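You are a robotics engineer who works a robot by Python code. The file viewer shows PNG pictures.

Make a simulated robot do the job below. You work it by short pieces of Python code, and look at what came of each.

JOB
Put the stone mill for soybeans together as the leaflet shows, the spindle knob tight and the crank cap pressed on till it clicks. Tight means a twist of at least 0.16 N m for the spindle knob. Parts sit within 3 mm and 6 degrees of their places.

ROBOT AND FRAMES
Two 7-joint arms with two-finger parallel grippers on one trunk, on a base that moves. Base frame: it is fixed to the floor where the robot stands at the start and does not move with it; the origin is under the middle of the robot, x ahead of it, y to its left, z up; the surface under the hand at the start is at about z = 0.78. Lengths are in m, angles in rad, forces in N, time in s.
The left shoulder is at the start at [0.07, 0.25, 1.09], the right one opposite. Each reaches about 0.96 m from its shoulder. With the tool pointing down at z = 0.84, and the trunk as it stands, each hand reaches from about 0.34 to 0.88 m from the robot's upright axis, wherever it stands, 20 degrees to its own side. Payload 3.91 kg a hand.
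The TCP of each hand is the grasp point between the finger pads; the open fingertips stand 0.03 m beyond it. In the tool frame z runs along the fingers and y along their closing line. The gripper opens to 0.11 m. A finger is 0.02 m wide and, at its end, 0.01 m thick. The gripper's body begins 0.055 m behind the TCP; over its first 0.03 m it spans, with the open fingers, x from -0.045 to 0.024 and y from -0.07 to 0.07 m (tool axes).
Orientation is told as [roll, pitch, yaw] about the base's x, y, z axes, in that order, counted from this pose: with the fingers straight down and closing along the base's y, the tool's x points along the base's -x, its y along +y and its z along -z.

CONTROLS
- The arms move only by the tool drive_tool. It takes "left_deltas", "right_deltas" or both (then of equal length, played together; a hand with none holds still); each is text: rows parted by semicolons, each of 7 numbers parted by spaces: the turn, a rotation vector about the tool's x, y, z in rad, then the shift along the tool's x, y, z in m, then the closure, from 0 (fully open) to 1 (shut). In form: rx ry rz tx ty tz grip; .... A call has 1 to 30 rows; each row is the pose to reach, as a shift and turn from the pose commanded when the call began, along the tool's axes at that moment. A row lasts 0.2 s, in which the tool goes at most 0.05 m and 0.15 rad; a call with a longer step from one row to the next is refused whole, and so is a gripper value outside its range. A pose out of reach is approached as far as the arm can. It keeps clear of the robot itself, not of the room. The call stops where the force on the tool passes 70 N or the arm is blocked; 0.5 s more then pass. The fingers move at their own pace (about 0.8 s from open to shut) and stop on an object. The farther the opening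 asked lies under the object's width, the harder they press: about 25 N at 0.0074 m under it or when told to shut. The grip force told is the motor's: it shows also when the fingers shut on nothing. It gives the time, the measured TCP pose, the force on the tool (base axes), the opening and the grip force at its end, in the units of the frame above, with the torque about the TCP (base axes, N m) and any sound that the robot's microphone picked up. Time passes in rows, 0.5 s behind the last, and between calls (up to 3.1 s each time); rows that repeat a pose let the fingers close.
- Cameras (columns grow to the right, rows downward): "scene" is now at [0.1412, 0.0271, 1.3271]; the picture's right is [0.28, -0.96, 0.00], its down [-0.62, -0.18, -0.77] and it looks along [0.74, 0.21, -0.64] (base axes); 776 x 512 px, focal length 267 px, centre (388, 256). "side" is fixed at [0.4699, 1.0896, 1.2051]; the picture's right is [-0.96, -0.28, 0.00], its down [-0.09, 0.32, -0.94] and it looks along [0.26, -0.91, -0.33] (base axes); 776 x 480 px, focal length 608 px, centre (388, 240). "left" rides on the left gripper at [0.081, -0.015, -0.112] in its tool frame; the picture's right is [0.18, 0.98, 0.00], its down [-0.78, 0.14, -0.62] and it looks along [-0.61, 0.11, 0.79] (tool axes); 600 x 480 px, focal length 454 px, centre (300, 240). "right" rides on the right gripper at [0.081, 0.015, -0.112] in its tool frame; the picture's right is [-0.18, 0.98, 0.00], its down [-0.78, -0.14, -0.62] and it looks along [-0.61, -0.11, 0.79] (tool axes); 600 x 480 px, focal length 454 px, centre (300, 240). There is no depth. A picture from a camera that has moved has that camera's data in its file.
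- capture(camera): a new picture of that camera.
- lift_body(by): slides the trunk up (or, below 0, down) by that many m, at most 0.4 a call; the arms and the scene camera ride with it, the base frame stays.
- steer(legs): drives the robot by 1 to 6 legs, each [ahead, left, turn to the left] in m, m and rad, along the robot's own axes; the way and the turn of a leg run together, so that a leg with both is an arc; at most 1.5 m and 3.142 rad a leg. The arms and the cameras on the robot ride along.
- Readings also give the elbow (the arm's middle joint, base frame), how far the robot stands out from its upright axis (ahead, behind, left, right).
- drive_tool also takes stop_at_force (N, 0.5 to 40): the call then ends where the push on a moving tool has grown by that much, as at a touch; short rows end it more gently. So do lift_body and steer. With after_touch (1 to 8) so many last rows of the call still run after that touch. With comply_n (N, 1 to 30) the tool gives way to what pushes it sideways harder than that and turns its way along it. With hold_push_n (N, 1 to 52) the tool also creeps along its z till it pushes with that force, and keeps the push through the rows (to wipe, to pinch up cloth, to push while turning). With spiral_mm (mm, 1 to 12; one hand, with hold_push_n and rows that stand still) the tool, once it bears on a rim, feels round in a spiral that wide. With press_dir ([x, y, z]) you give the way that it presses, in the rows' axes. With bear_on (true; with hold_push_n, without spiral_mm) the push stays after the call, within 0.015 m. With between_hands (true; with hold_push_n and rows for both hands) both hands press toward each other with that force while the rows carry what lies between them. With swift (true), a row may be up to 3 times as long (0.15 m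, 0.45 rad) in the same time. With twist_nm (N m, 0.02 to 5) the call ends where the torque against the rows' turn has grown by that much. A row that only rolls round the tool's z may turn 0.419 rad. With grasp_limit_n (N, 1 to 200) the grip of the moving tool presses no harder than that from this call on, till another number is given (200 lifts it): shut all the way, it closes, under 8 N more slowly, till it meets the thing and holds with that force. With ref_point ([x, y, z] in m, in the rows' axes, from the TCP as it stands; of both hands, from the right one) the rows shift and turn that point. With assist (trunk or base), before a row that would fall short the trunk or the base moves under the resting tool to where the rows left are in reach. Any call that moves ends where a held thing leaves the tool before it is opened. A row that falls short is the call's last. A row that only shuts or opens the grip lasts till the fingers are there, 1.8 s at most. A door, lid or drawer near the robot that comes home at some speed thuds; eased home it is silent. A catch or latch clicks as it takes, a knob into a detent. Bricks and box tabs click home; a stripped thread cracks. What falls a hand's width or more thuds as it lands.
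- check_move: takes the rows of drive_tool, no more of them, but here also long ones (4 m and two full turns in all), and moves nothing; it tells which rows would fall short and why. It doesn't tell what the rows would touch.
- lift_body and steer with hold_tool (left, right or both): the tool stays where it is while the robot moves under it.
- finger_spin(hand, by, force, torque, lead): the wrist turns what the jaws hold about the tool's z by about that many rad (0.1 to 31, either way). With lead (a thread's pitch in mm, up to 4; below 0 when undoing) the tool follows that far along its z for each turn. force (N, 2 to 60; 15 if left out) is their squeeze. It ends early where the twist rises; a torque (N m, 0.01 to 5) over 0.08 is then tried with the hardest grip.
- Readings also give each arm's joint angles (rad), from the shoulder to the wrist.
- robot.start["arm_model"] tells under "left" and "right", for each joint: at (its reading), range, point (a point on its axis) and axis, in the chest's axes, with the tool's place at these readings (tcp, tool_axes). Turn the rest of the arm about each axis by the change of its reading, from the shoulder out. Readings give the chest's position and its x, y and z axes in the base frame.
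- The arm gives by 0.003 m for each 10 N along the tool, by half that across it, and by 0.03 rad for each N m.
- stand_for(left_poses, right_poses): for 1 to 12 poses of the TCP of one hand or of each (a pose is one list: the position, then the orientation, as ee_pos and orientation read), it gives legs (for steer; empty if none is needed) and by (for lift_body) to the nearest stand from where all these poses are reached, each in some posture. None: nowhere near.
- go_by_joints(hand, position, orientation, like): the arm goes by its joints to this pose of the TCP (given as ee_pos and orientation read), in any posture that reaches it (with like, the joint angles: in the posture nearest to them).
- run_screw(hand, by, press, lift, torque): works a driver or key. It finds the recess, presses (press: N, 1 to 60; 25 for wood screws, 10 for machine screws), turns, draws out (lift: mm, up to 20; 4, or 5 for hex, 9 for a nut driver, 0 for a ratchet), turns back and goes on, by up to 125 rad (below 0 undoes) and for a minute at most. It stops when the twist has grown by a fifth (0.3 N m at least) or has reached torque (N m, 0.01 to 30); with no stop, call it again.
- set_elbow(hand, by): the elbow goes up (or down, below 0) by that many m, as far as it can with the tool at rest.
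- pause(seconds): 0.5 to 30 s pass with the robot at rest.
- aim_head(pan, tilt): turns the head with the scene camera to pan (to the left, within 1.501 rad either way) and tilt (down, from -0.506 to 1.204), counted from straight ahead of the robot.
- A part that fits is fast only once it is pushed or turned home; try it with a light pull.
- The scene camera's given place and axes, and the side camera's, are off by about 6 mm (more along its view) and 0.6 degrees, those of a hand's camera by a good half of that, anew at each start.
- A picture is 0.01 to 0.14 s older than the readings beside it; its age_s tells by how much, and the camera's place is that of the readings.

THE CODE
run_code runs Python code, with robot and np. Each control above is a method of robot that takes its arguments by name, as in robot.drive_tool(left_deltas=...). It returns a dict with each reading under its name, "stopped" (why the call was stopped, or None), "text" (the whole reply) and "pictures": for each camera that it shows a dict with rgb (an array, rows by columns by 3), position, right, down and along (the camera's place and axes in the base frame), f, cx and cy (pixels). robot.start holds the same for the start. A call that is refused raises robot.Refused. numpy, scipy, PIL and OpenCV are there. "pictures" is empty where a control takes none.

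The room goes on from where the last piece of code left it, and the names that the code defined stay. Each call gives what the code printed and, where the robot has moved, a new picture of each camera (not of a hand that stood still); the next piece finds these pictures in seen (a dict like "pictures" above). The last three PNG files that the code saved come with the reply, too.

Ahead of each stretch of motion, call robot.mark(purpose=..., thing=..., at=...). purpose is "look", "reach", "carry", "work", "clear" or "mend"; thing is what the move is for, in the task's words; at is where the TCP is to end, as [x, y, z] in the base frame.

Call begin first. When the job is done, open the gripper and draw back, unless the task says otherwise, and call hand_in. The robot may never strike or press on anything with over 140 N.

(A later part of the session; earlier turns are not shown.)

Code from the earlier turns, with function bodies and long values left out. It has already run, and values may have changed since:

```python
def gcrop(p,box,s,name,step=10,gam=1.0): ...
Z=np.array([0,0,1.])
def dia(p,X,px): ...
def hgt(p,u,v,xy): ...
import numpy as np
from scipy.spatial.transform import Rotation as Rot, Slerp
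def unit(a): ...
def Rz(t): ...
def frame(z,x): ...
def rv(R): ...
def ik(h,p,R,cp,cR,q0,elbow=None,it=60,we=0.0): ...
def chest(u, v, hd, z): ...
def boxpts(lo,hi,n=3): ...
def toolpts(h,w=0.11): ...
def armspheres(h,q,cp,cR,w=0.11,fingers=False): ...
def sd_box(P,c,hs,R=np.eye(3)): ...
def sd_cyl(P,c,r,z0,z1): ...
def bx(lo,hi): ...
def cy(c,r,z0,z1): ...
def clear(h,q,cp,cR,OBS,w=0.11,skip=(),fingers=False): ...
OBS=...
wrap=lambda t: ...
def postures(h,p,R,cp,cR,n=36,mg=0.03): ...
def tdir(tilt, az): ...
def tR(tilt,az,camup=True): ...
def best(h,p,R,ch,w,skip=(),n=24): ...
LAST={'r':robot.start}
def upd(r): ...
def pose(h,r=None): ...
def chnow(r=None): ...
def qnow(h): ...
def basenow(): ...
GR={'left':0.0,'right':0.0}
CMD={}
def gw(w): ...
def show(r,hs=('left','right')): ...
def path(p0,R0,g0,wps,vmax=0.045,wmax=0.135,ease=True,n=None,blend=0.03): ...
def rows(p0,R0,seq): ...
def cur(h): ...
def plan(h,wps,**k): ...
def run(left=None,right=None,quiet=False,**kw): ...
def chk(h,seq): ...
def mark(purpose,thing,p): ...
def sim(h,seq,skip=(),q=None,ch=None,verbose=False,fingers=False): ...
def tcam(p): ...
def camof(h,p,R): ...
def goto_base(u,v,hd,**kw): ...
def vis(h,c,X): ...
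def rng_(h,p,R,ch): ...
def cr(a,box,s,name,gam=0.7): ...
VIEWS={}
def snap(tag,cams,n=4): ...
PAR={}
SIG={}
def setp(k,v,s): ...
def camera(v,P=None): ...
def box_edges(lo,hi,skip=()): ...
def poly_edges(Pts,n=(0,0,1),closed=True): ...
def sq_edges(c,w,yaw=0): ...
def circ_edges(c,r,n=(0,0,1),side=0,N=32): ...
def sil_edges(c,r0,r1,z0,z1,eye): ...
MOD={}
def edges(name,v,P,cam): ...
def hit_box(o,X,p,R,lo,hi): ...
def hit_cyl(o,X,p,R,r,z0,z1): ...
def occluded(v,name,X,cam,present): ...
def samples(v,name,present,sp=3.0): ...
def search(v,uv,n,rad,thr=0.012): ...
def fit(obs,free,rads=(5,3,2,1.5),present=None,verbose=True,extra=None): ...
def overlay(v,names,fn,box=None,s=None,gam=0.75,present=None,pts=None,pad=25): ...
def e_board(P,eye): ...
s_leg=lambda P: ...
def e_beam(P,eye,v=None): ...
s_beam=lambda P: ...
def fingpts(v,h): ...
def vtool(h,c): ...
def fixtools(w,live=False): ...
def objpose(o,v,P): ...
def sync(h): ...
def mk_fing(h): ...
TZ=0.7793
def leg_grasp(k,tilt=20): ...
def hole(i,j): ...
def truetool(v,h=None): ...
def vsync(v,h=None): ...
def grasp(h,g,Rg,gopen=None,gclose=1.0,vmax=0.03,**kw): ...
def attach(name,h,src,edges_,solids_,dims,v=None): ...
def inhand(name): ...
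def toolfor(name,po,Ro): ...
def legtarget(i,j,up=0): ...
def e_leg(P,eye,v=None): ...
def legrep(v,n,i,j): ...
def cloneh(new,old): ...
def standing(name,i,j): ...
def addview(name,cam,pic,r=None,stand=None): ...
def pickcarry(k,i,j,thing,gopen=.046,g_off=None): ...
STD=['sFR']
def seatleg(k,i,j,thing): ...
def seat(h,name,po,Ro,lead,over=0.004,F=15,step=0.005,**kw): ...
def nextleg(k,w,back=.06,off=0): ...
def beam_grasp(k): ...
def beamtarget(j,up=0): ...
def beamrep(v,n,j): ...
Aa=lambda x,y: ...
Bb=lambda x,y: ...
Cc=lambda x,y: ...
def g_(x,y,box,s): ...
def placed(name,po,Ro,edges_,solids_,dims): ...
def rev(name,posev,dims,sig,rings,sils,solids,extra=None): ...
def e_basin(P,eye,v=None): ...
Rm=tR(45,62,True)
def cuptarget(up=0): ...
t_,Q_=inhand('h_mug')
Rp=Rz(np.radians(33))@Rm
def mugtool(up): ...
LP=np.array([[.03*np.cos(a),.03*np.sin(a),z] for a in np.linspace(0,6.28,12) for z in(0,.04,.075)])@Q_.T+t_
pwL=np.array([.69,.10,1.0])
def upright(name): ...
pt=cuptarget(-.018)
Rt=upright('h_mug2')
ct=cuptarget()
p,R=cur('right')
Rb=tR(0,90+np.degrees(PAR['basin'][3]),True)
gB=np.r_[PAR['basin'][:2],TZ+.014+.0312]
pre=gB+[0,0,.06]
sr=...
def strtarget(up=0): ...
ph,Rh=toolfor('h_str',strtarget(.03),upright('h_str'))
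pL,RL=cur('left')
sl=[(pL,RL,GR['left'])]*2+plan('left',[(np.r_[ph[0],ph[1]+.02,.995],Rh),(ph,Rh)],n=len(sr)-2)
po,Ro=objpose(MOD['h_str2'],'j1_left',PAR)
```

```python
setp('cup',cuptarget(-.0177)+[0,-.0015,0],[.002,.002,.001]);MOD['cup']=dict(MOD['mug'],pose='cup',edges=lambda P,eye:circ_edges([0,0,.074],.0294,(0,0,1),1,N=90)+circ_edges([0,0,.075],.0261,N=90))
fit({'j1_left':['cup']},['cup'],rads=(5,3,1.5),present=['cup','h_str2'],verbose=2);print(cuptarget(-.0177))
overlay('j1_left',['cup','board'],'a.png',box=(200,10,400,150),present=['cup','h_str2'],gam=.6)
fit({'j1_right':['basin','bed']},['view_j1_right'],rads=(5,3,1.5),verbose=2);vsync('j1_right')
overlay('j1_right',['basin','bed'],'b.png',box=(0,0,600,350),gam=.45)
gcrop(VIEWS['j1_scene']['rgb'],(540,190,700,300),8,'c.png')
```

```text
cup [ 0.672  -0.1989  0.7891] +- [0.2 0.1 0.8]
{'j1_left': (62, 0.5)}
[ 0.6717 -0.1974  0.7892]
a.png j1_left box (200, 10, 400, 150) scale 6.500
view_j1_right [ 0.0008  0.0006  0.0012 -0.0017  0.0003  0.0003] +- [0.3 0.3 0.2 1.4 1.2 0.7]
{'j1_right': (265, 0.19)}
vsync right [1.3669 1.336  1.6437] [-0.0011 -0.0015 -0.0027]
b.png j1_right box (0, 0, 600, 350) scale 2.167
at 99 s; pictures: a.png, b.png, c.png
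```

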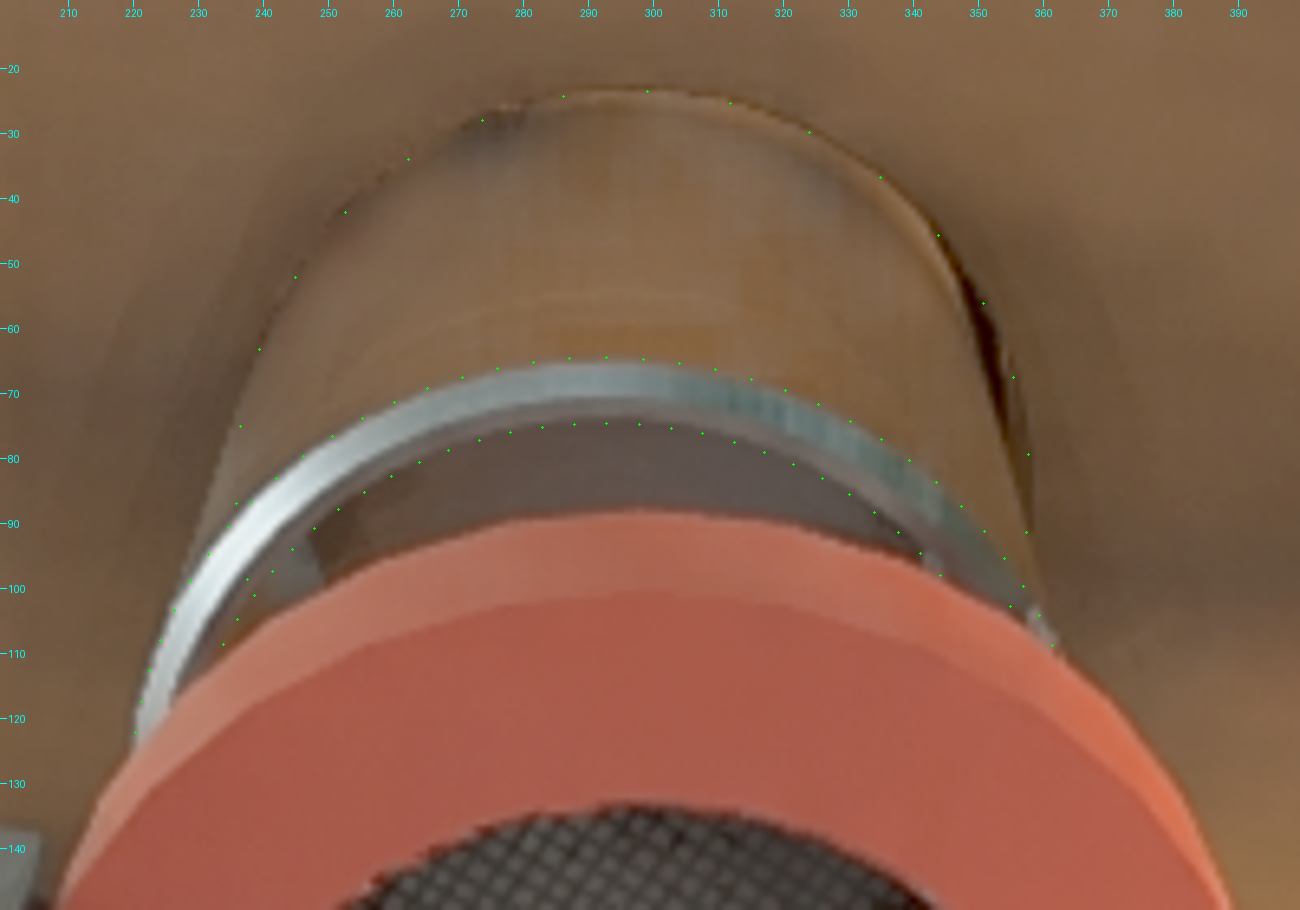

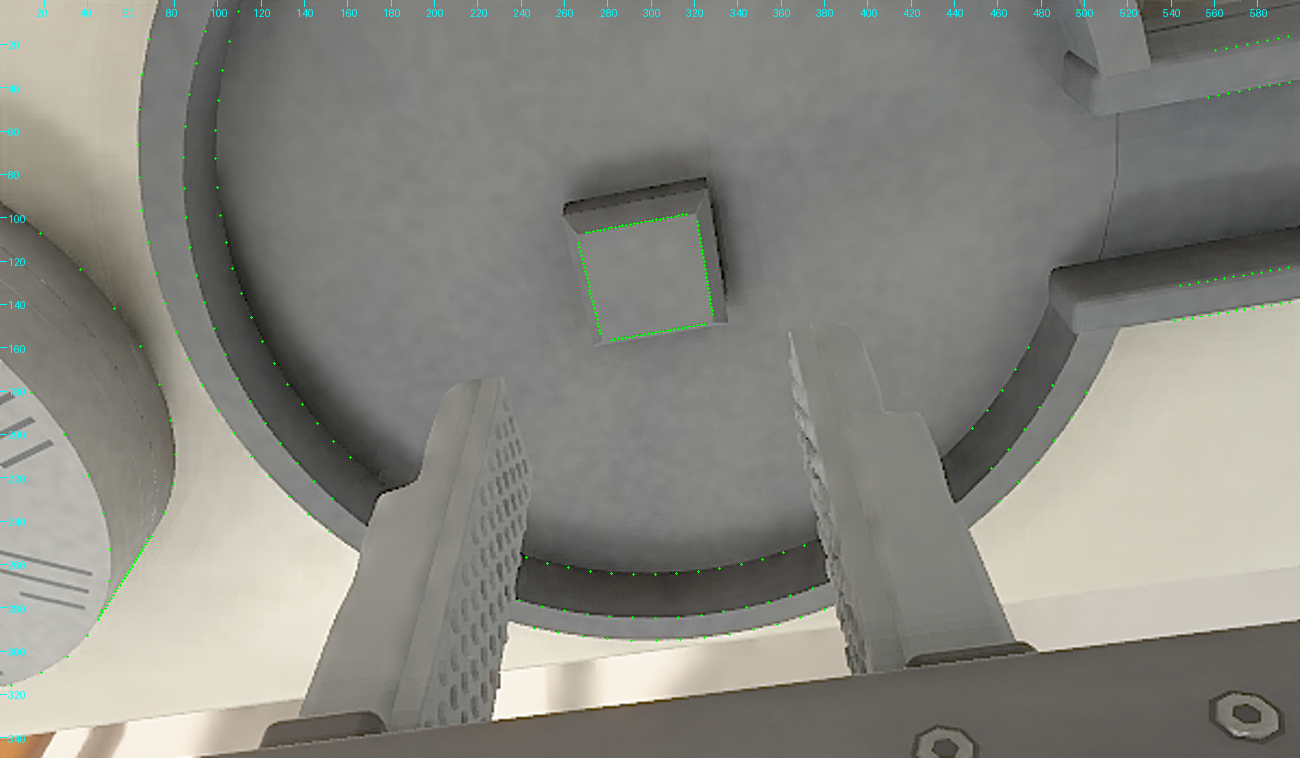

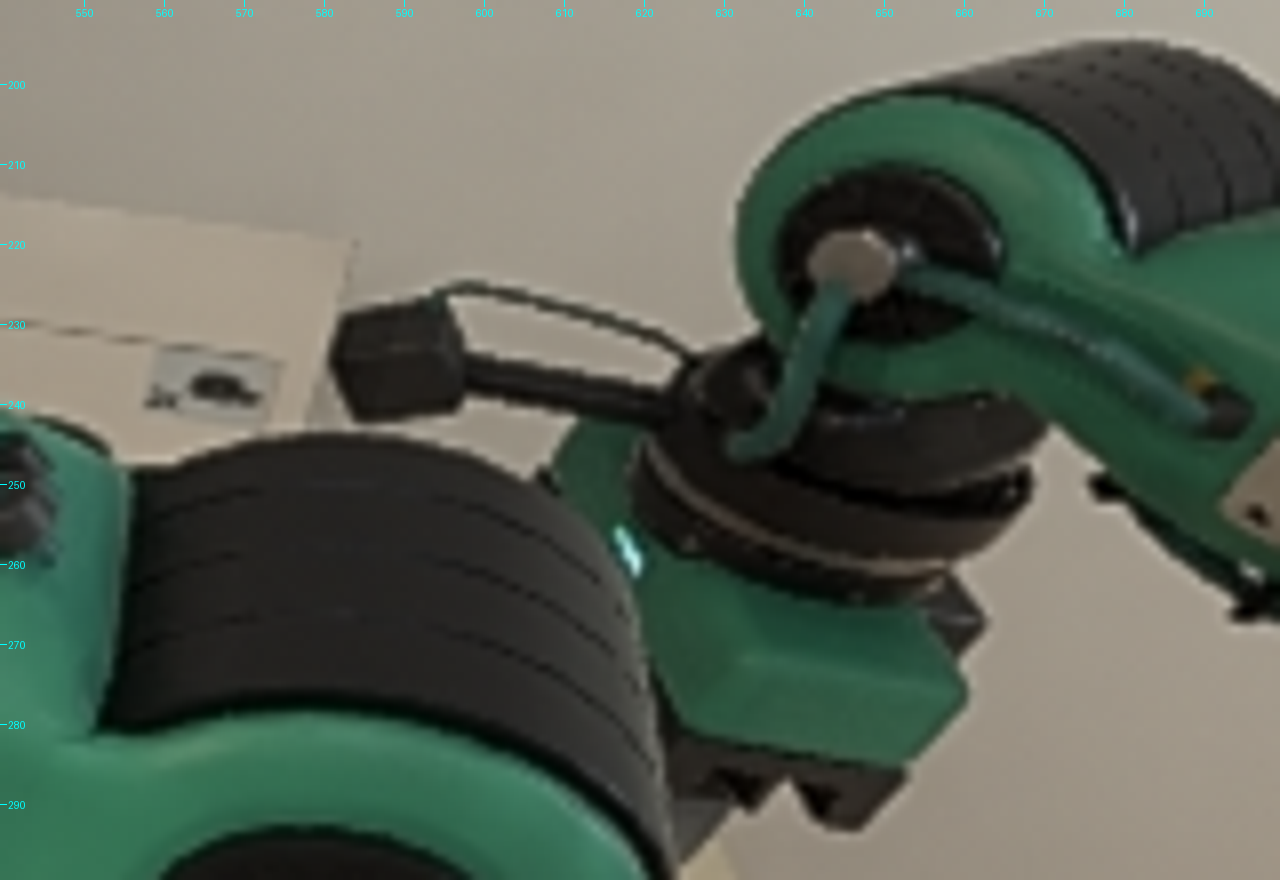

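```python
pt=np.r_[PAR['cup'][:2]+[0,.0003],strtarget()[2]];Rt=upright('h_str2');mark('carry','strainer',toolfor('h_str2',pt,Rt)[0])
r=seat('left','h_str2',pt,Rt,.024,over=.006,step=.005,F=7)
snap('j2',['left'],4);cloneh('h_str3','h_str2')
fit({'j2_left':['board','h_str3']+STD},['view_j2_left','h_str3'],rads=(4,2,1.5),verbose=2,present=['board','cup','h_str3']+STD);vsync('j2_left')
po,Ro=objpose(MOD['h_str3'],'j2_left',PAR);print('strainer off',(po-strtarget())*1000,'tilt',np.degrees(Ro[:2,2]))
gB=np.r_[PAR['basin'][:2],TZ+.014+.03]+[0,-.001,0];mark('reach','basin',gB)
r=run(right=plan('right',[(gB+[0,0,.012],Rb)],vmax=.03))
r=run(right=[(gB+[0,0,z],Rb,GR['right']) for z in(.007,.003,0,-.003)],stop_at_force=4)
print(sync('right'),CMD['right'][0]-gB)
```

```text
t 100.9 stopped: stopped in row 7 (left hand): the force on the tool changed by as much as was asked; the commanded pose now lies on the row's line, as far along as the tool got
  left p [ 0.6726 -0.1983  0.8938] z [-0.    -0.004 -1.   ] x [-1.  0.  0.] F [ 0.  -0.3 -0.7] Tq [0.   0.01 0.01] w 0.0641 ff 19.9 q [ 1.56  0.05 -1.59  1.84  1.55 -1.56  1.78]
  | left joints allow a turn about the tool's z of: [4.712, -1.222]
  | stopped in row 7 (left hand): the force on the tool changed by as much as was asked; the commanded pose now lies on the row's line, as far along as the tool got
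  off seat mm [ 1.0633 -1.1886  1.1115] deg [ 0.0091 -0.0205  0.157 ]
view_j2_left [ 0.0007 -0.0006  0.0001  0.001   0.0003  0.0016] +- [0.4 0.3 0.2 1.4 1.6 1. ]
h_str3 [ 0.0003 -0.0012  0.0503  0.0025 -0.0085 -0.    ] +- [ 0.3  0.2  0.3  8.   7.3 30. ]
{'j2_left': (230, 0.2)}
vsync left [-0.6189  0.5986 -0.5153] [ 0.0001  0.0015 -0.0028]
strainer off [ 1.0382 -1.7651  0.464 ] tilt [-0.3203  0.0378]
t 102.0 stopped: None
  right p [ 0.9362 -0.404   0.8345] z [-0.001 -0.003 -1.   ] x [ 0.001  1.    -0.003] F [ 0.4 -0.5 -0.7] Tq [-0.01 -0.04  0.  ] w 0.0452 ff 0.0 q [ 1.45  0.79 -1.55  1.42 -1.65  1.49 -0.95]
  | right joints allow a turn about the tool's z of: [4.014, -1.92]
t 103.5 stopped: stopped in row 4 (right hand): the force on the tool changed by as much as was asked; the commanded pose now lies on the row's line, as far along as the tool got
  right p [ 0.9372 -0.4051  0.8241] z [-0.001 -0.003 -1.   ] x [ 0.001  1.    -0.003] F [0.9 0.  1.7] Tq [ 0.02 -0.02  0.01] w 0.0449 ff 0.1 q [ 1.43  0.79 -1.56  1.41 -1.66  1.47 -0.95]
  | right joints allow a turn about the tool's z of: [4.014, -1.92]
  | stopped in row 4 (right hand): the force on the tool changed by as much as was asked; the commanded pose now lies on the row's line, as far along as the tool got
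None [-0.0009  0.0004  0.0014]
at 103 s; pictures: scene, right, left, side
```

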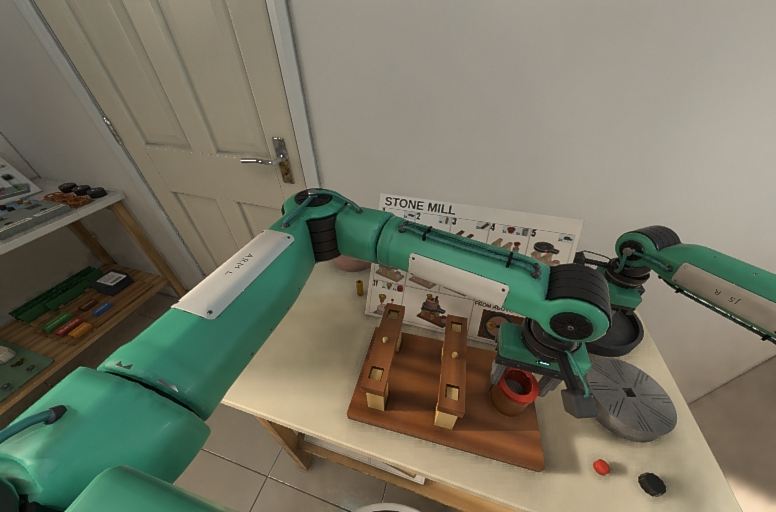

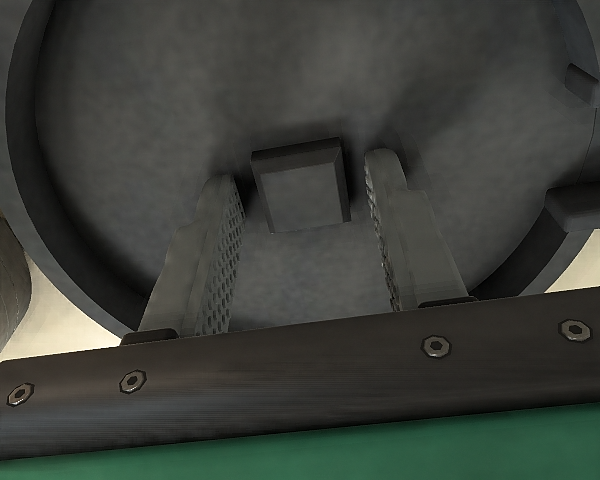

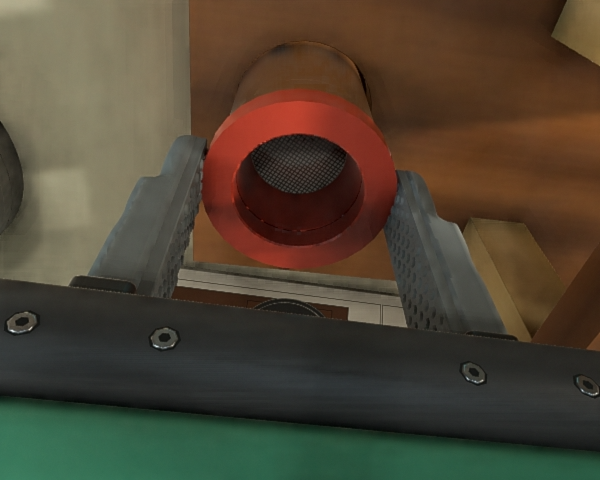

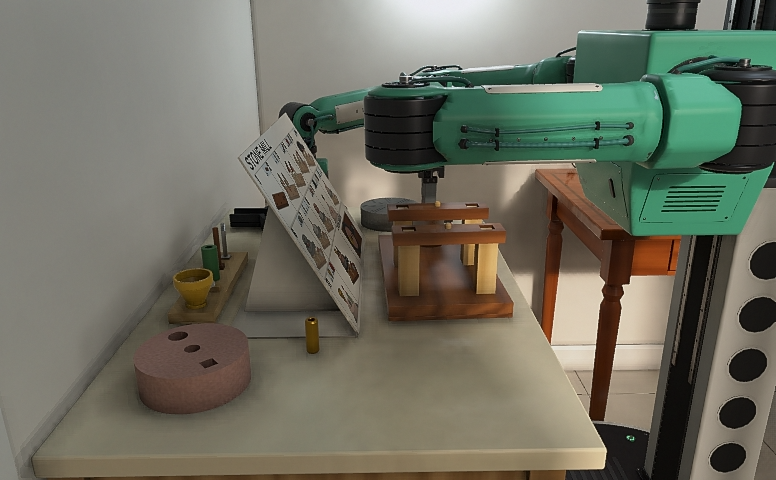

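```python
pL,RL=cur('left');pR,RR=cur('right')
pL1=pL+[-.0006,.001,0]
sl=[(pL1,RL,GR['left'])]+[(pL1,RL,gw(.08))]*2+path(pL1,RL,gw(.08),[(pL1+[0,0,.07],RL)])
sr=[(pR+[0,0,.0004],RR,1.0)]*4+path(pR+[0,0,.0004],RR,1.0,[(pR+[0,-.008,.022],RR)],n=3)
sr+=[sr[-1]]*2
mark('carry','basin',sr[-1][0])
attach('h_bas','right','basin',e_basin,MOD['basin']['solids'],['d_basin'])
r=run(left=sl,right=sr)
snap('k1',['right','scene'],4)
fit({'k1_right':['h_bas']},['h_bas'],rads=(6,3,1.5),verbose=2)
overlay('k1_right',['h_bas'],'b.png',box=(0,0,600,350),gam=.45)
```

```text
t 106.3 stopped: None
  left p [ 0.6728 -0.1981  0.9624] z [-0.004 -0.002 -1.   ] x [-1.     0.     0.004] F [0.6 0.3 0.1] Tq [0.02 0.01 0.01] w 0.0796 ff 0.1 q [ 1.65  0.05 -1.48  1.83  1.66 -1.64  1.79]
  right p [ 0.9365 -0.4119  0.8439] z [-0.003  0.003 -1.   ] x [0.    1.    0.003] F [ -0.8  -0.1 -14.9] Tq [-0.04  0.21  0.  ] w 0.0298 ff 24.9 q [ 1.46  0.81 -1.54  1.42 -1.64  1.51 -0.96]
  | left joints allow a turn about the tool's z of: [4.712, -1.222]
  | right joints allow a turn about the tool's z of: [4.014, -1.92]
h_bas [ 0.0013 -0.0002  0.0452  0.0009  0.01   -0.005 ] +- [0.1 0.1 0.1 2.9 1.5 9. ]
{'k1_right': (136, 0.26)}
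b.png k1_right box (0, 0, 600, 350) scale 2.167
at 106 s; pictures: scene, right, left, side, b.png
```

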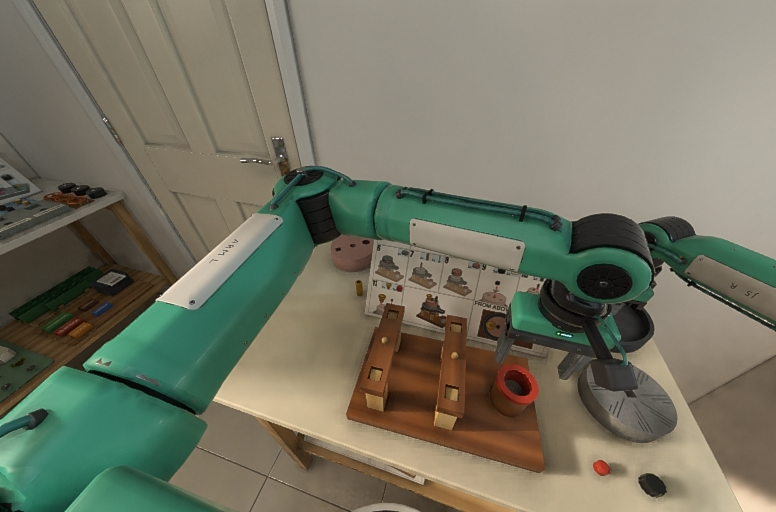

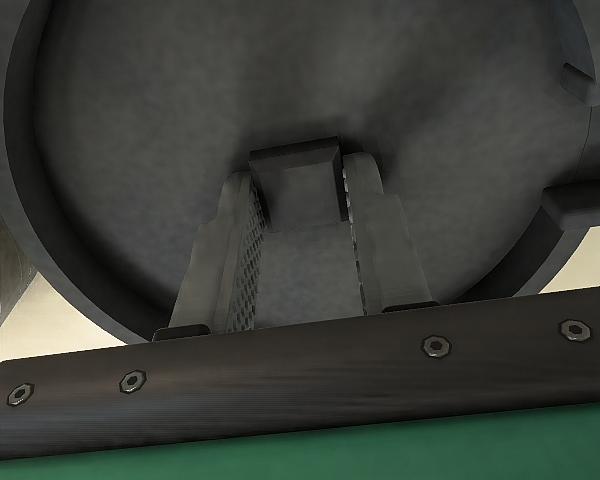

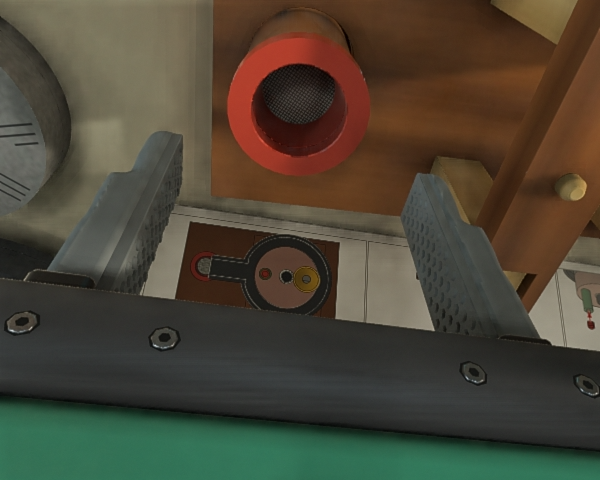

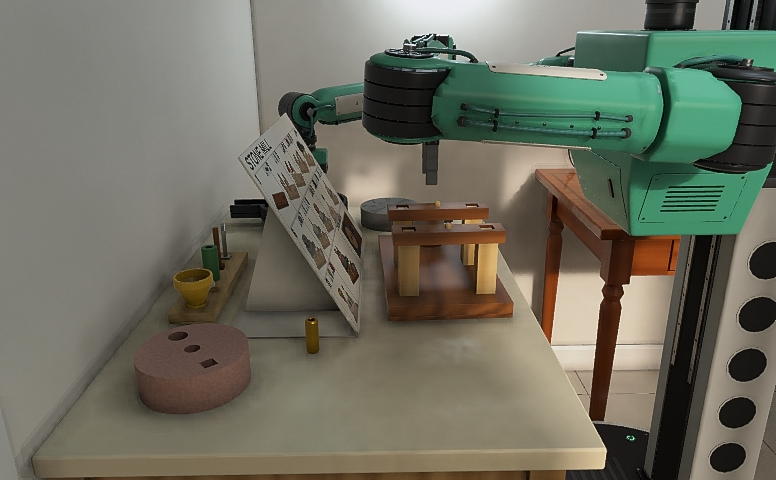

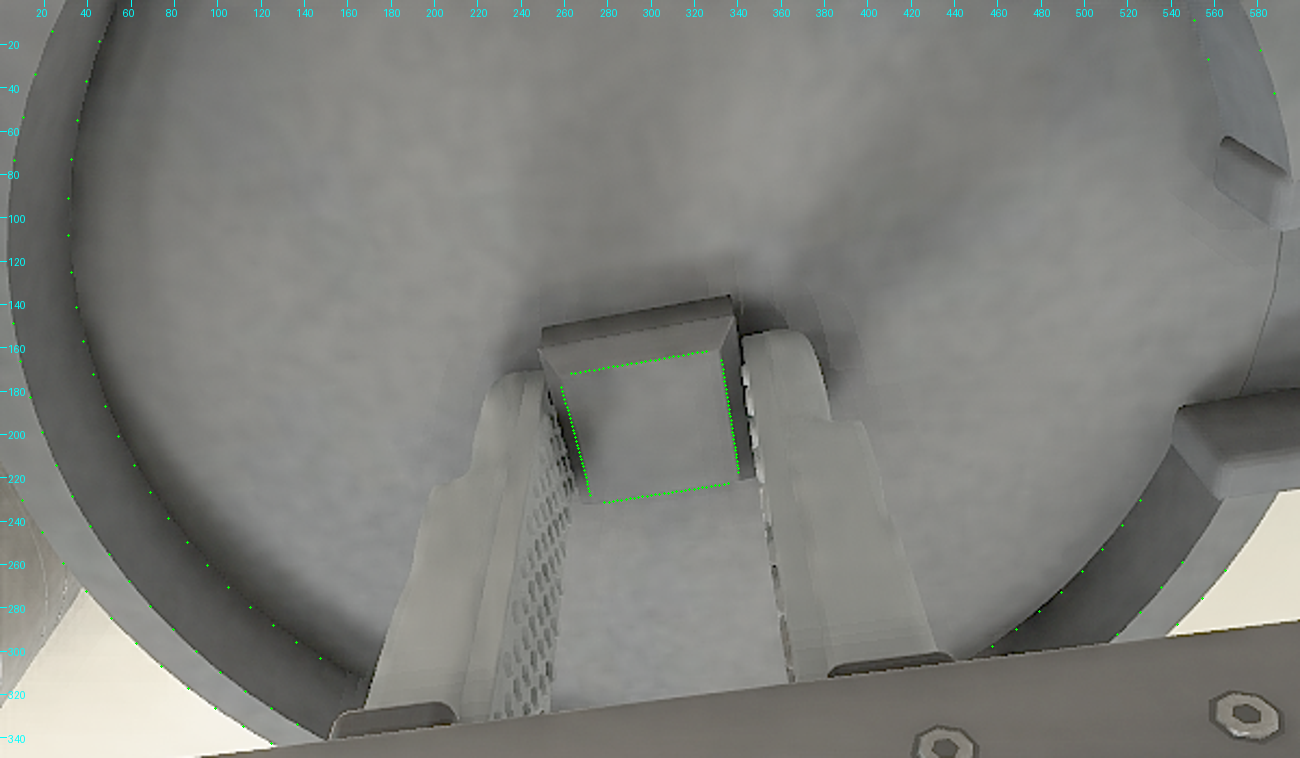

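```python
def lift(by,**kw):
    z0=chnow()[0][2];r=upd(robot.lift_body(by=by,**kw));CMD.clear();print('chest',chnow()[0],r['stopped']);return r
OBS['cup']=cy(ct[:2],.033,.79,.875);del OBS['basin']
pR,RR=cur('right');mark('carry','basin',pR+[0,0,.15])
r=lift(.15);sync('left');sync('right');print(CMD['right'][0],LAST['r']['right_force'])
def bastarget(up=0):
    b=PAR['board'];return b[:3]+[0,0,.105+up],Rz(b[3]-np.pi/2)
ph,Rh=toolfor('h_bas',*bastarget(.016));p,R=cur('right')
sr=plan('right',[(np.array([.85,-.41,.995]),Rz(-.5)@R),(np.array([.73,-.30,.995]),Rz(-1.15)@R),(np.array([ph[0]+.005,-.07,.992]),Rh),(ph,Rh)],vmax=.03,wmax=.1,blend=.045)
sim('right',sr,fingers=True);chk('right',sr)
t_,Q_=inhand('h_bas');LP=np.array([[.098*np.cos(a),.098*np.sin(a),z] for a in np.linspace(0,6.28,36) for z in(0,.031)]+list(boxpts([.1,-.026,0],[.161,.026,.031]))+[[0,0,0]])@Q_.T+t_
print([min((round(float(f(LP@R.T+p).min()),3),k_) for k_,f in OBS.items()) for p,R,_ in sr])
RLb=tR(0,90,True);pwL=np.array([.66,.17,1.10])
sl=plan('left',[(pwL,RLb,gw(.07))],n=14);sim('left',sl,fingers=True);chk('left',sl)
print([round(float(np.linalg.norm(a[0]-b[0])),2) for a,b in zip(sl+[sl[-1]]*20,sr)])
```

```text
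chest [ 0.2654 -0.0855  1.2422] None
[ 0.9376 -0.4133  0.9948] [-0.4, -0.2, -14.9]
sim right rows 24 worst (0.0222, 'frame', 'fing', 23) ikerr 0.0001 q [ 1.35  0.19 -1.58  1.96 -1.79  1.62  1.72]
check right : right hand would fall short: row 14, 15, 16, 17, 18, 19, 20, 21, 22, 23, 24 (row 14: the arm would meet the other arm; short by 0.012 m and 0.035 rad; the last pose is in reach with the trunk moved by 0.1 m; with assist the robot looks for a place from which the rows are in reach)
[(0.024, 'leaf'), (0.022, 'leaf'), (0.021, 'leaf'), (0.021, 'leaf'), (0.02, 'leaf'), (0.019, 'leaf'), (0.018, 'leaf'), (0.015, 'leaf'), (0.015, 'leaf'), (0.02, 'leaf'), (0.028, 'leaf'), (0.038, 'leaf'), (0.049, 'leaf'), (0.058, 'leaf'), (0.047, 'frame'), (0.031, 'frame'), (0.03, 'frame'), (0.029, 'frame'), (0.029, 'frame'), (0.028, 'frame'), (0.024, 'frame'), (0.019, 'frame'), (0.012, 'frame'), (0.008, 'frame')]
sim left rows 14 worst (0.1532, 'frame', 'fing', 9) ikerr 0.0002 q [ 1.53  1.11 -1.36  2.36  1.68 -1.7  -0.32]
check left : every row is in reach
[0.36, 0.37, 0.38, 0.39, 0.41, 0.42, 0.43, 0.44, 0.45, 0.46, 0.47, 0.47, 0.47, 0.46, 0.43, 0.41, 0.38, 0.35, 0.32, 0.3, 0.27, 0.25, 0.24, 0.24]
at 109 s; pictures: scene, right, left, side
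```

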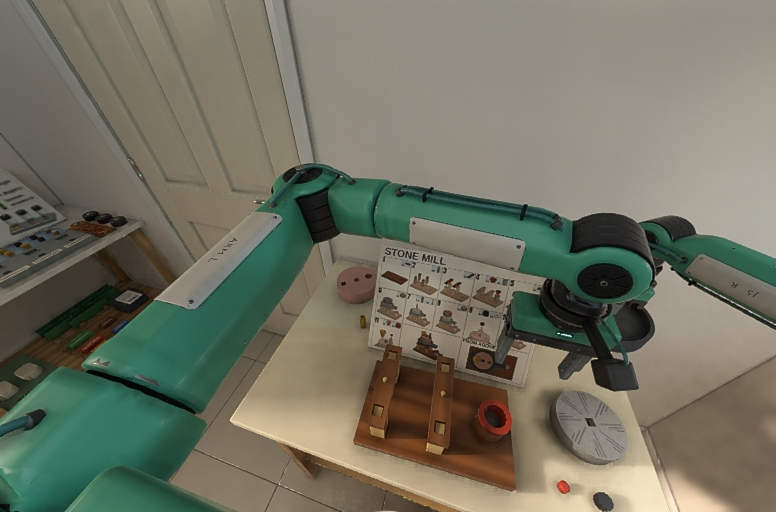

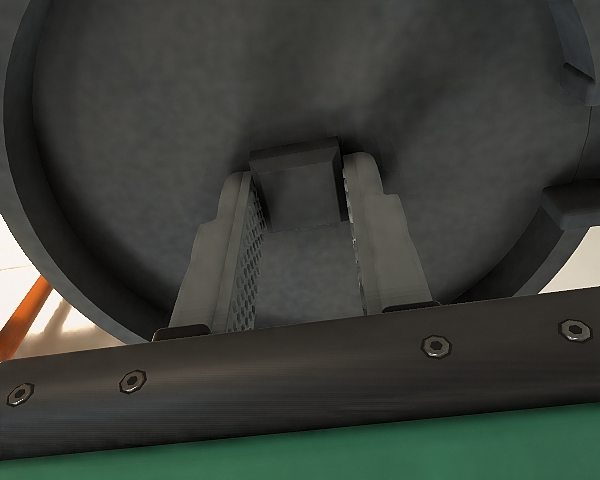

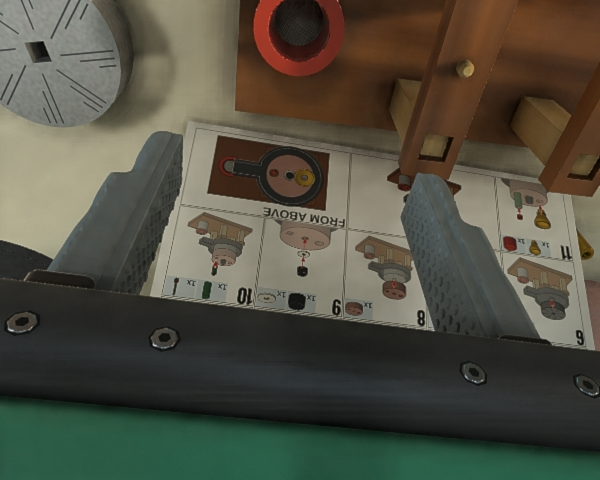

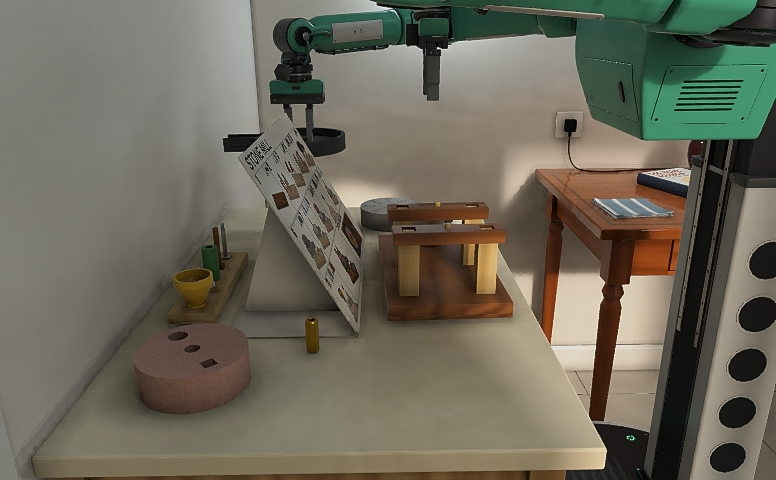

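```python
def chk2(sl,sr):
    N=max(len(sl),len(sr));sl=list(sl)+[sl[-1]]*(N-len(sl));sr=list(sr)+[sr[-1]]*(N-len(sr));ix=range(N) if N<=30 else [int(i) for i in np.linspace(0,N-1,30)]
    r=robot.check_move(left_deltas=rows(*cur('left'),[sl[i] for i in ix]),right_deltas=rows(*cur('right'),[sr[i] for i in ix]));print('check2:',r['text']);return r['text']
sr=plan('right',[(np.array([.82,-.42,.995]),Rz(-.55)@R),(np.array([.72,-.32,.995]),Rz(-1.15)@R),(np.array([ph[0]+.005,-.07,.992]),Rh),(ph,Rh)],vmax=.03,wmax=.1,blend=.045)
print([min((round(float(f(LP@R_.T+p_).min()),3),k_) for k_,f in OBS.items()) for p_,R_,_ in sr])
t=chk2(sl,sr);assert 'short' not in t
mark('carry','basin',ph)
r=run(left=sl,right=sr)
snap('k2',['right','scene','left','side'],4);cloneh('h_bas2','h_bas');SIG['h_bas2'][3:]=.01
ob={'k2_right':['h_bas2'],'k2_scene':['h_bas2','board']+STD,'k2_left':['h_bas2','board']+STD,'k2_side':['h_bas2']}
PR=['h_bas2','board']+STD
setp('bas_w',np.r_[objpose(MOD['h_bas2'],'k2_right',PAR)[0],PAR['board'][3]-np.pi/2,0,0],[.003]*3+[.02]*3);MOD['bas_w']=dict(MOD['basin'],pose='bas_w',solids=lambda P:[('c',.098,0,.014),('b',[.09,-.026,0],[.161,.026,.014])])
PR=['bas_w','board']+STD
fit({'k2_right':['bas_w'],'k2_scene':PR,'k2_left':PR,'k2_side':['bas_w']},['bas_w','view_k2_right','view_k2_scene','view_k2_left'],rads=(5,3,1.5),present=PR,verbose=2)
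print('basin off',(PAR['bas_w'][:3]-bastarget()[0])*1000,np.degrees(PAR['bas_w'][3:]-[PAR['board'][3]-np.pi/2,0,0]))
overlay('k2_left',PR,'a.png',box=(0,0,600,350),gam=.5);overlay('k2_scene',PR,'b.png',gam=.6);overlay('k2_side',PR,'c.png',gam=.6)
```

```text
[(0.024, 'leaf'), (0.024, 'leaf'), (0.025, 'leaf'), (0.027, 'leaf'), (0.033, 'leaf'), (0.037, 'leaf'), (0.038, 'leaf'), (0.038, 'leaf'), (0.039, 'leaf'), (0.041, 'leaf'), (0.047, 'leaf'), (0.055, 'leaf'), (0.06, 'leaf'), (0.067, 'leaf'), (0.054, 'frame'), (0.034, 'frame'), (0.03, 'frame'), (0.029, 'frame'), (0.029, 'frame'), (0.028, 'frame'), (0.025, 'frame'), (0.02, 'frame'), (0.012, 'frame'), (0.008, 'frame')]
check2: every row is in reach
t 114.6 stopped: None
  left p [0.6601 0.1717 1.0985] z [ 0.004 -0.002 -1.   ] x [-0.001  1.    -0.002] F [0.4 0.3 0.7] Tq [-0.   -0.05  0.04] w 0.0702 ff 0.1 q [ 1.52  1.1  -1.36  2.37  1.66 -1.7  -0.3 ]
  right p [ 0.6605 -0.0271  0.9723] z [-0.    -0.011 -1.   ] x [ 0.999  0.053 -0.001] F [  0.6  -0.5 -14.1] Tq [0.2  0.02 0.03] w 0.0298 ff 24.2 q [ 1.33  0.21 -1.58  1.99 -1.81  1.63  1.72]
  | left joints allow a turn about the tool's z of: [2.618, -3.316]
  | right joints allow a turn about the tool's z of: [1.396, -4.712]
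bas_w [ 0.6616 -0.0289  0.9265 -1.5188  0.021   0.0134] +- [0.2 0.2 0.2 3.2 1.7 2.2]
view_k2_right [ 0.001  -0.0023  0.0005  0.0015 -0.0001 -0.0007] +- [0.3 0.4 0.2 1.8 1.7 1.9]
view_k2_scene [-0.0001  0.0003 -0.0006 -0.0002 -0.0005 -0.0007] +- [0.7 0.7 0.7 1.1 1.2 1.3]
view_k2_left [-0.0007 -0.0005 -0.0004  0.0015 -0.0018 -0.    ] +- [0.5 0.5 0.5 1.2 1.3 1.2]
{'k2_right': (129, 0.44), 'k2_scene': (364, 0.15), 'k2_left': (322, 0.21), 'k2_side': (233, 0.25)}
basin off [-2.2867 -1.475  14.5592] [0.3323 1.2018 0.7674]
a.png k2_left box (0, 0, 600, 350) scale 2.167
b.png k2_scene box (329, 327, 540, 512) scale 5.405
c.png k2_side box (353, 143, 537, 345) scale 4.950
at 115 s; pictures: scene, right, left, side, a.png, b.png, c.png
```

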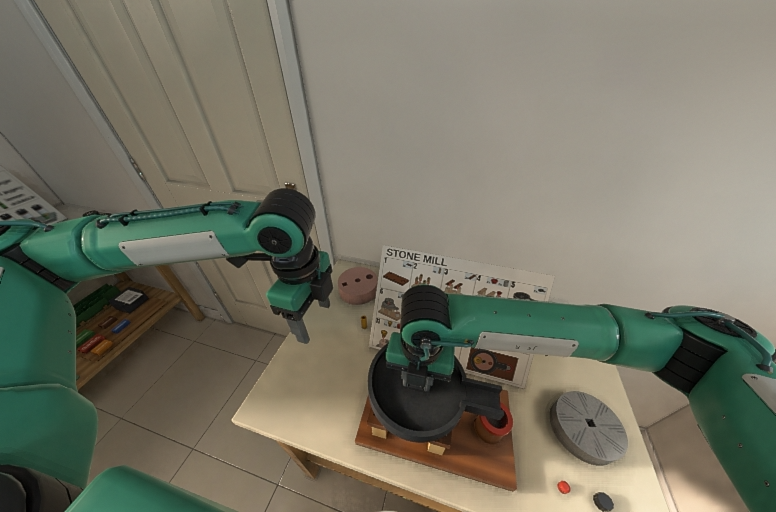

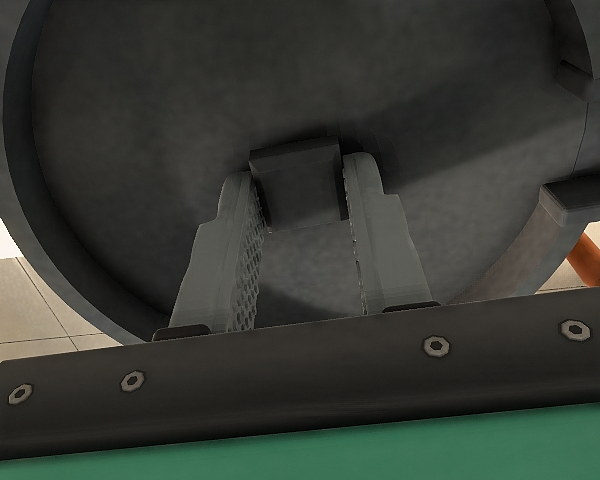

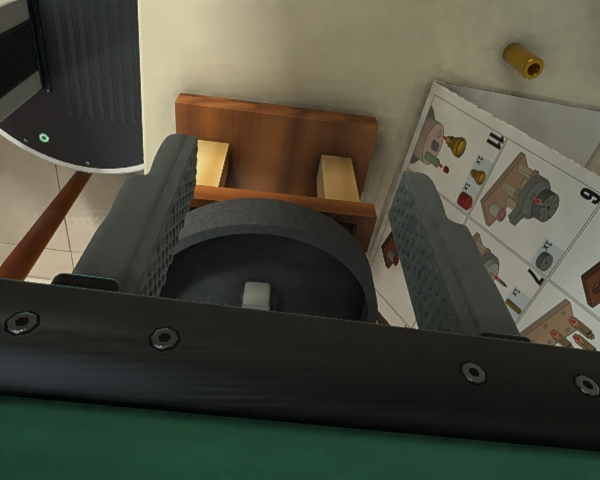

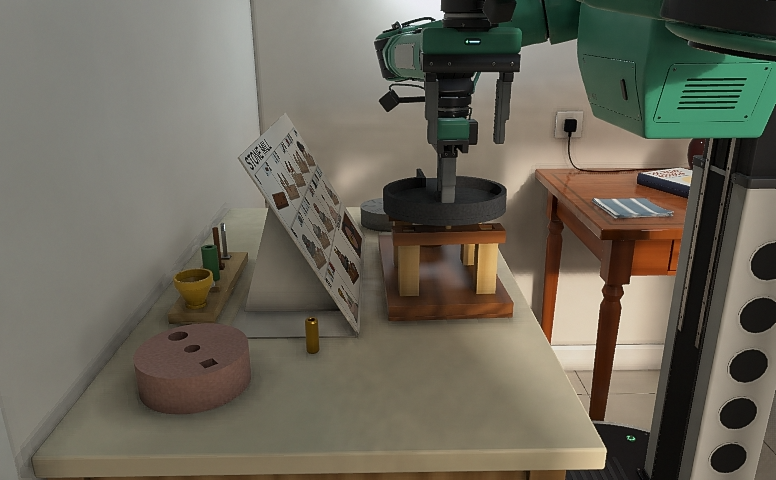

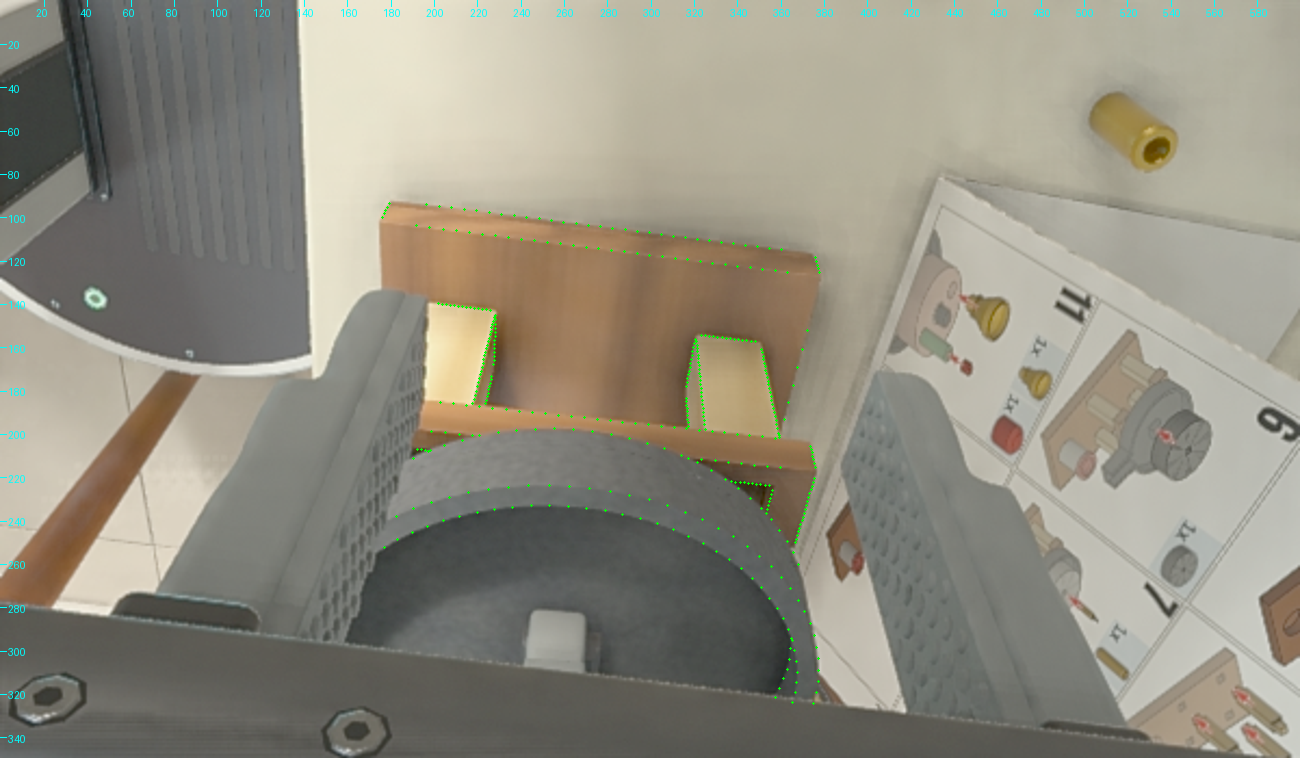

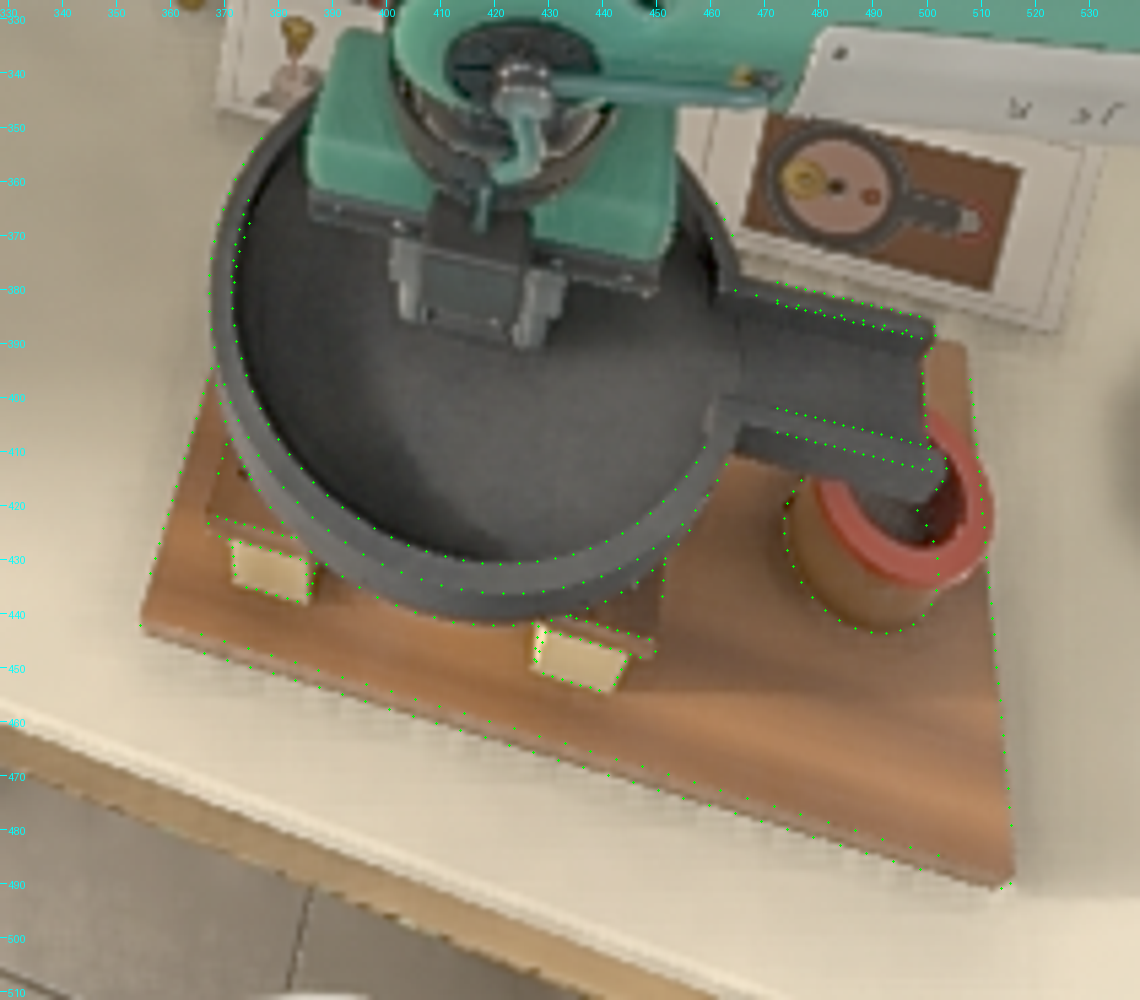

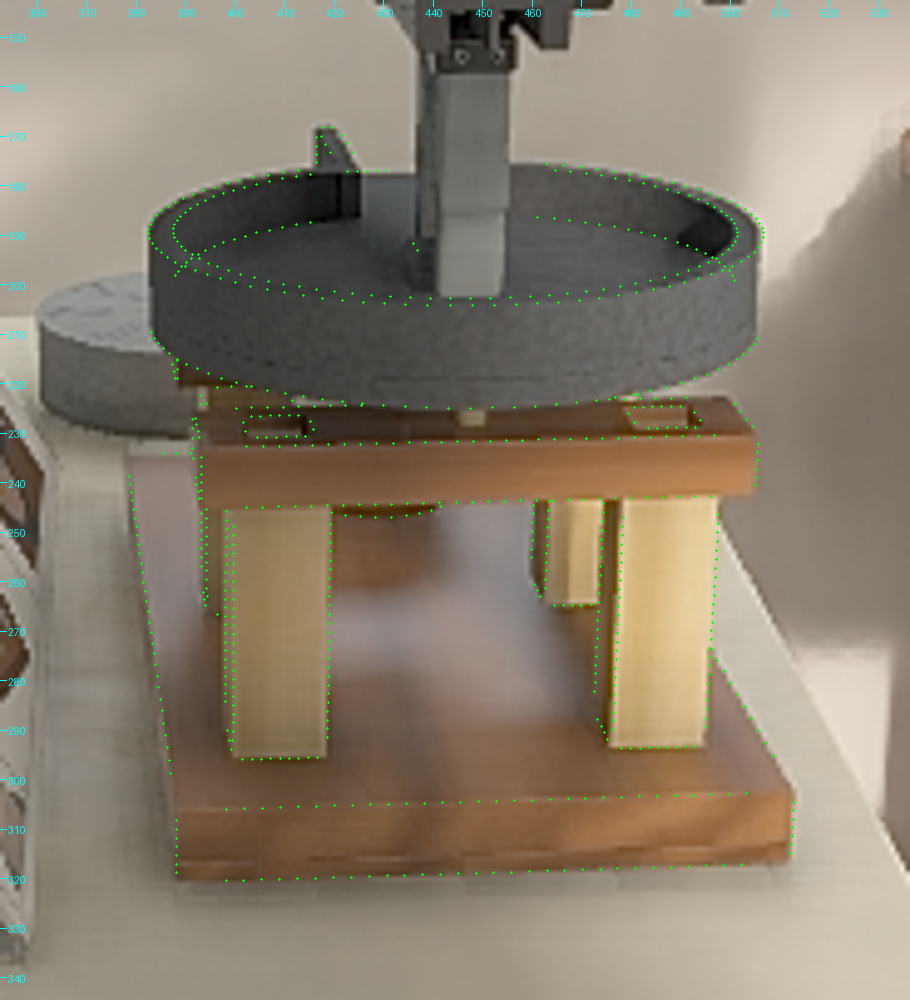

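```python
vsync('k2_right');po,Ro=objpose(MOD['bas_w'],'k2_right',PAR)
attach('h_bas3','right',(po,Ro),e_basin,MOD['basin']['solids'],['d_basin'])
pt,Rt=bastarget();mark('carry','basin',toolfor('h_bas3',pt,Rt)[0])
r=seat('right','h_bas3',pt,Rt,.012,over=.010,step=.003,F=17)
snap('k3',['right','scene','left','side'],4)
setp('bas_w',np.r_[bastarget(.002)[0],PAR['board'][3]-np.pi/2,0,0],[.003]*3+[.02]*3)
fit({'k3_right':['bas_w'],'k3_scene':PR,'k3_left':PR,'k3_side':['bas_w']},['bas_w','view_k3_right','view_k3_scene','view_k3_left'],rads=(5,3,1.5),present=PR,verbose=2)
print('basin off',(PAR['bas_w'][:3]-bastarget()[0])*1000,np.degrees(PAR['bas_w'][3:]-[PAR['board'][3]-np.pi/2,0,0]))
overlay('k3_side',PR,'c.png',gam=.6)
```

```text
vsync right [-2.4069 -1.9036 -0.6583] [-0.0003 -0.0008  0.0058]
t 116.9 stopped: stopped in row 9 (right hand): the force on the tool changed by as much as was asked; the commanded pose now lies on the row's line, as far along as the tool got
  right p [ 0.6613 -0.0265  0.9572] z [ 0.012 -0.031 -0.999] x [0.999 0.049 0.01 ] F [  1.5   0.6 -12.8] Tq [0.18 0.1  0.  ] w 0.0298 ff 24.6 q [ 1.32  0.19 -1.6   1.97 -1.84  1.63  1.73]
  | right joints allow a turn about the tool's z of: [1.396, -4.712]
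  | stopped in row 9 (right hand): the force on the tool changed by as much as was asked; the commanded pose now lies on the row's line, as far along as the tool got
  off seat mm [0.0222 0.4759 1.3276] deg [-0.0763  0.0802 -0.1666]
bas_w [ 0.664  -0.0276  0.9125 -1.5258  0.0009 -0.0001] +- [0.2 0.3 0.2 3.3 1.8 2.1]
view_k3_right [ 0.0006 -0.0011  0.0003 -0.0003 -0.0003 -0.0007] +- [0.3 0.3 0.2 1.7 1.7 1.9]
view_k3_scene [ 0.0002  0.0004 -0.0004 -0.0004 -0.0001 -0.    ] +- [0.7 0.7 0.7 1.1 1.2 1.3]
view_k3_left [-0.0006 -0.0007 -0.0005  0.0009 -0.0017 -0.0001] +- [0.5 0.5 0.5 1.2 1.3 1.2]
{'k3_right': (145, 0.39), 'k3_scene': (363, 0.17), 'k3_left': (295, 0.2), 'k3_side': (225, 0.21)}
basin off [ 0.1022 -0.1586  0.5629] [-0.068   0.0519 -0.0034]
c.png k3_side box (353, 148, 537, 345) scale 5.076
at 117 s; pictures: scene, right, side, c.png
```

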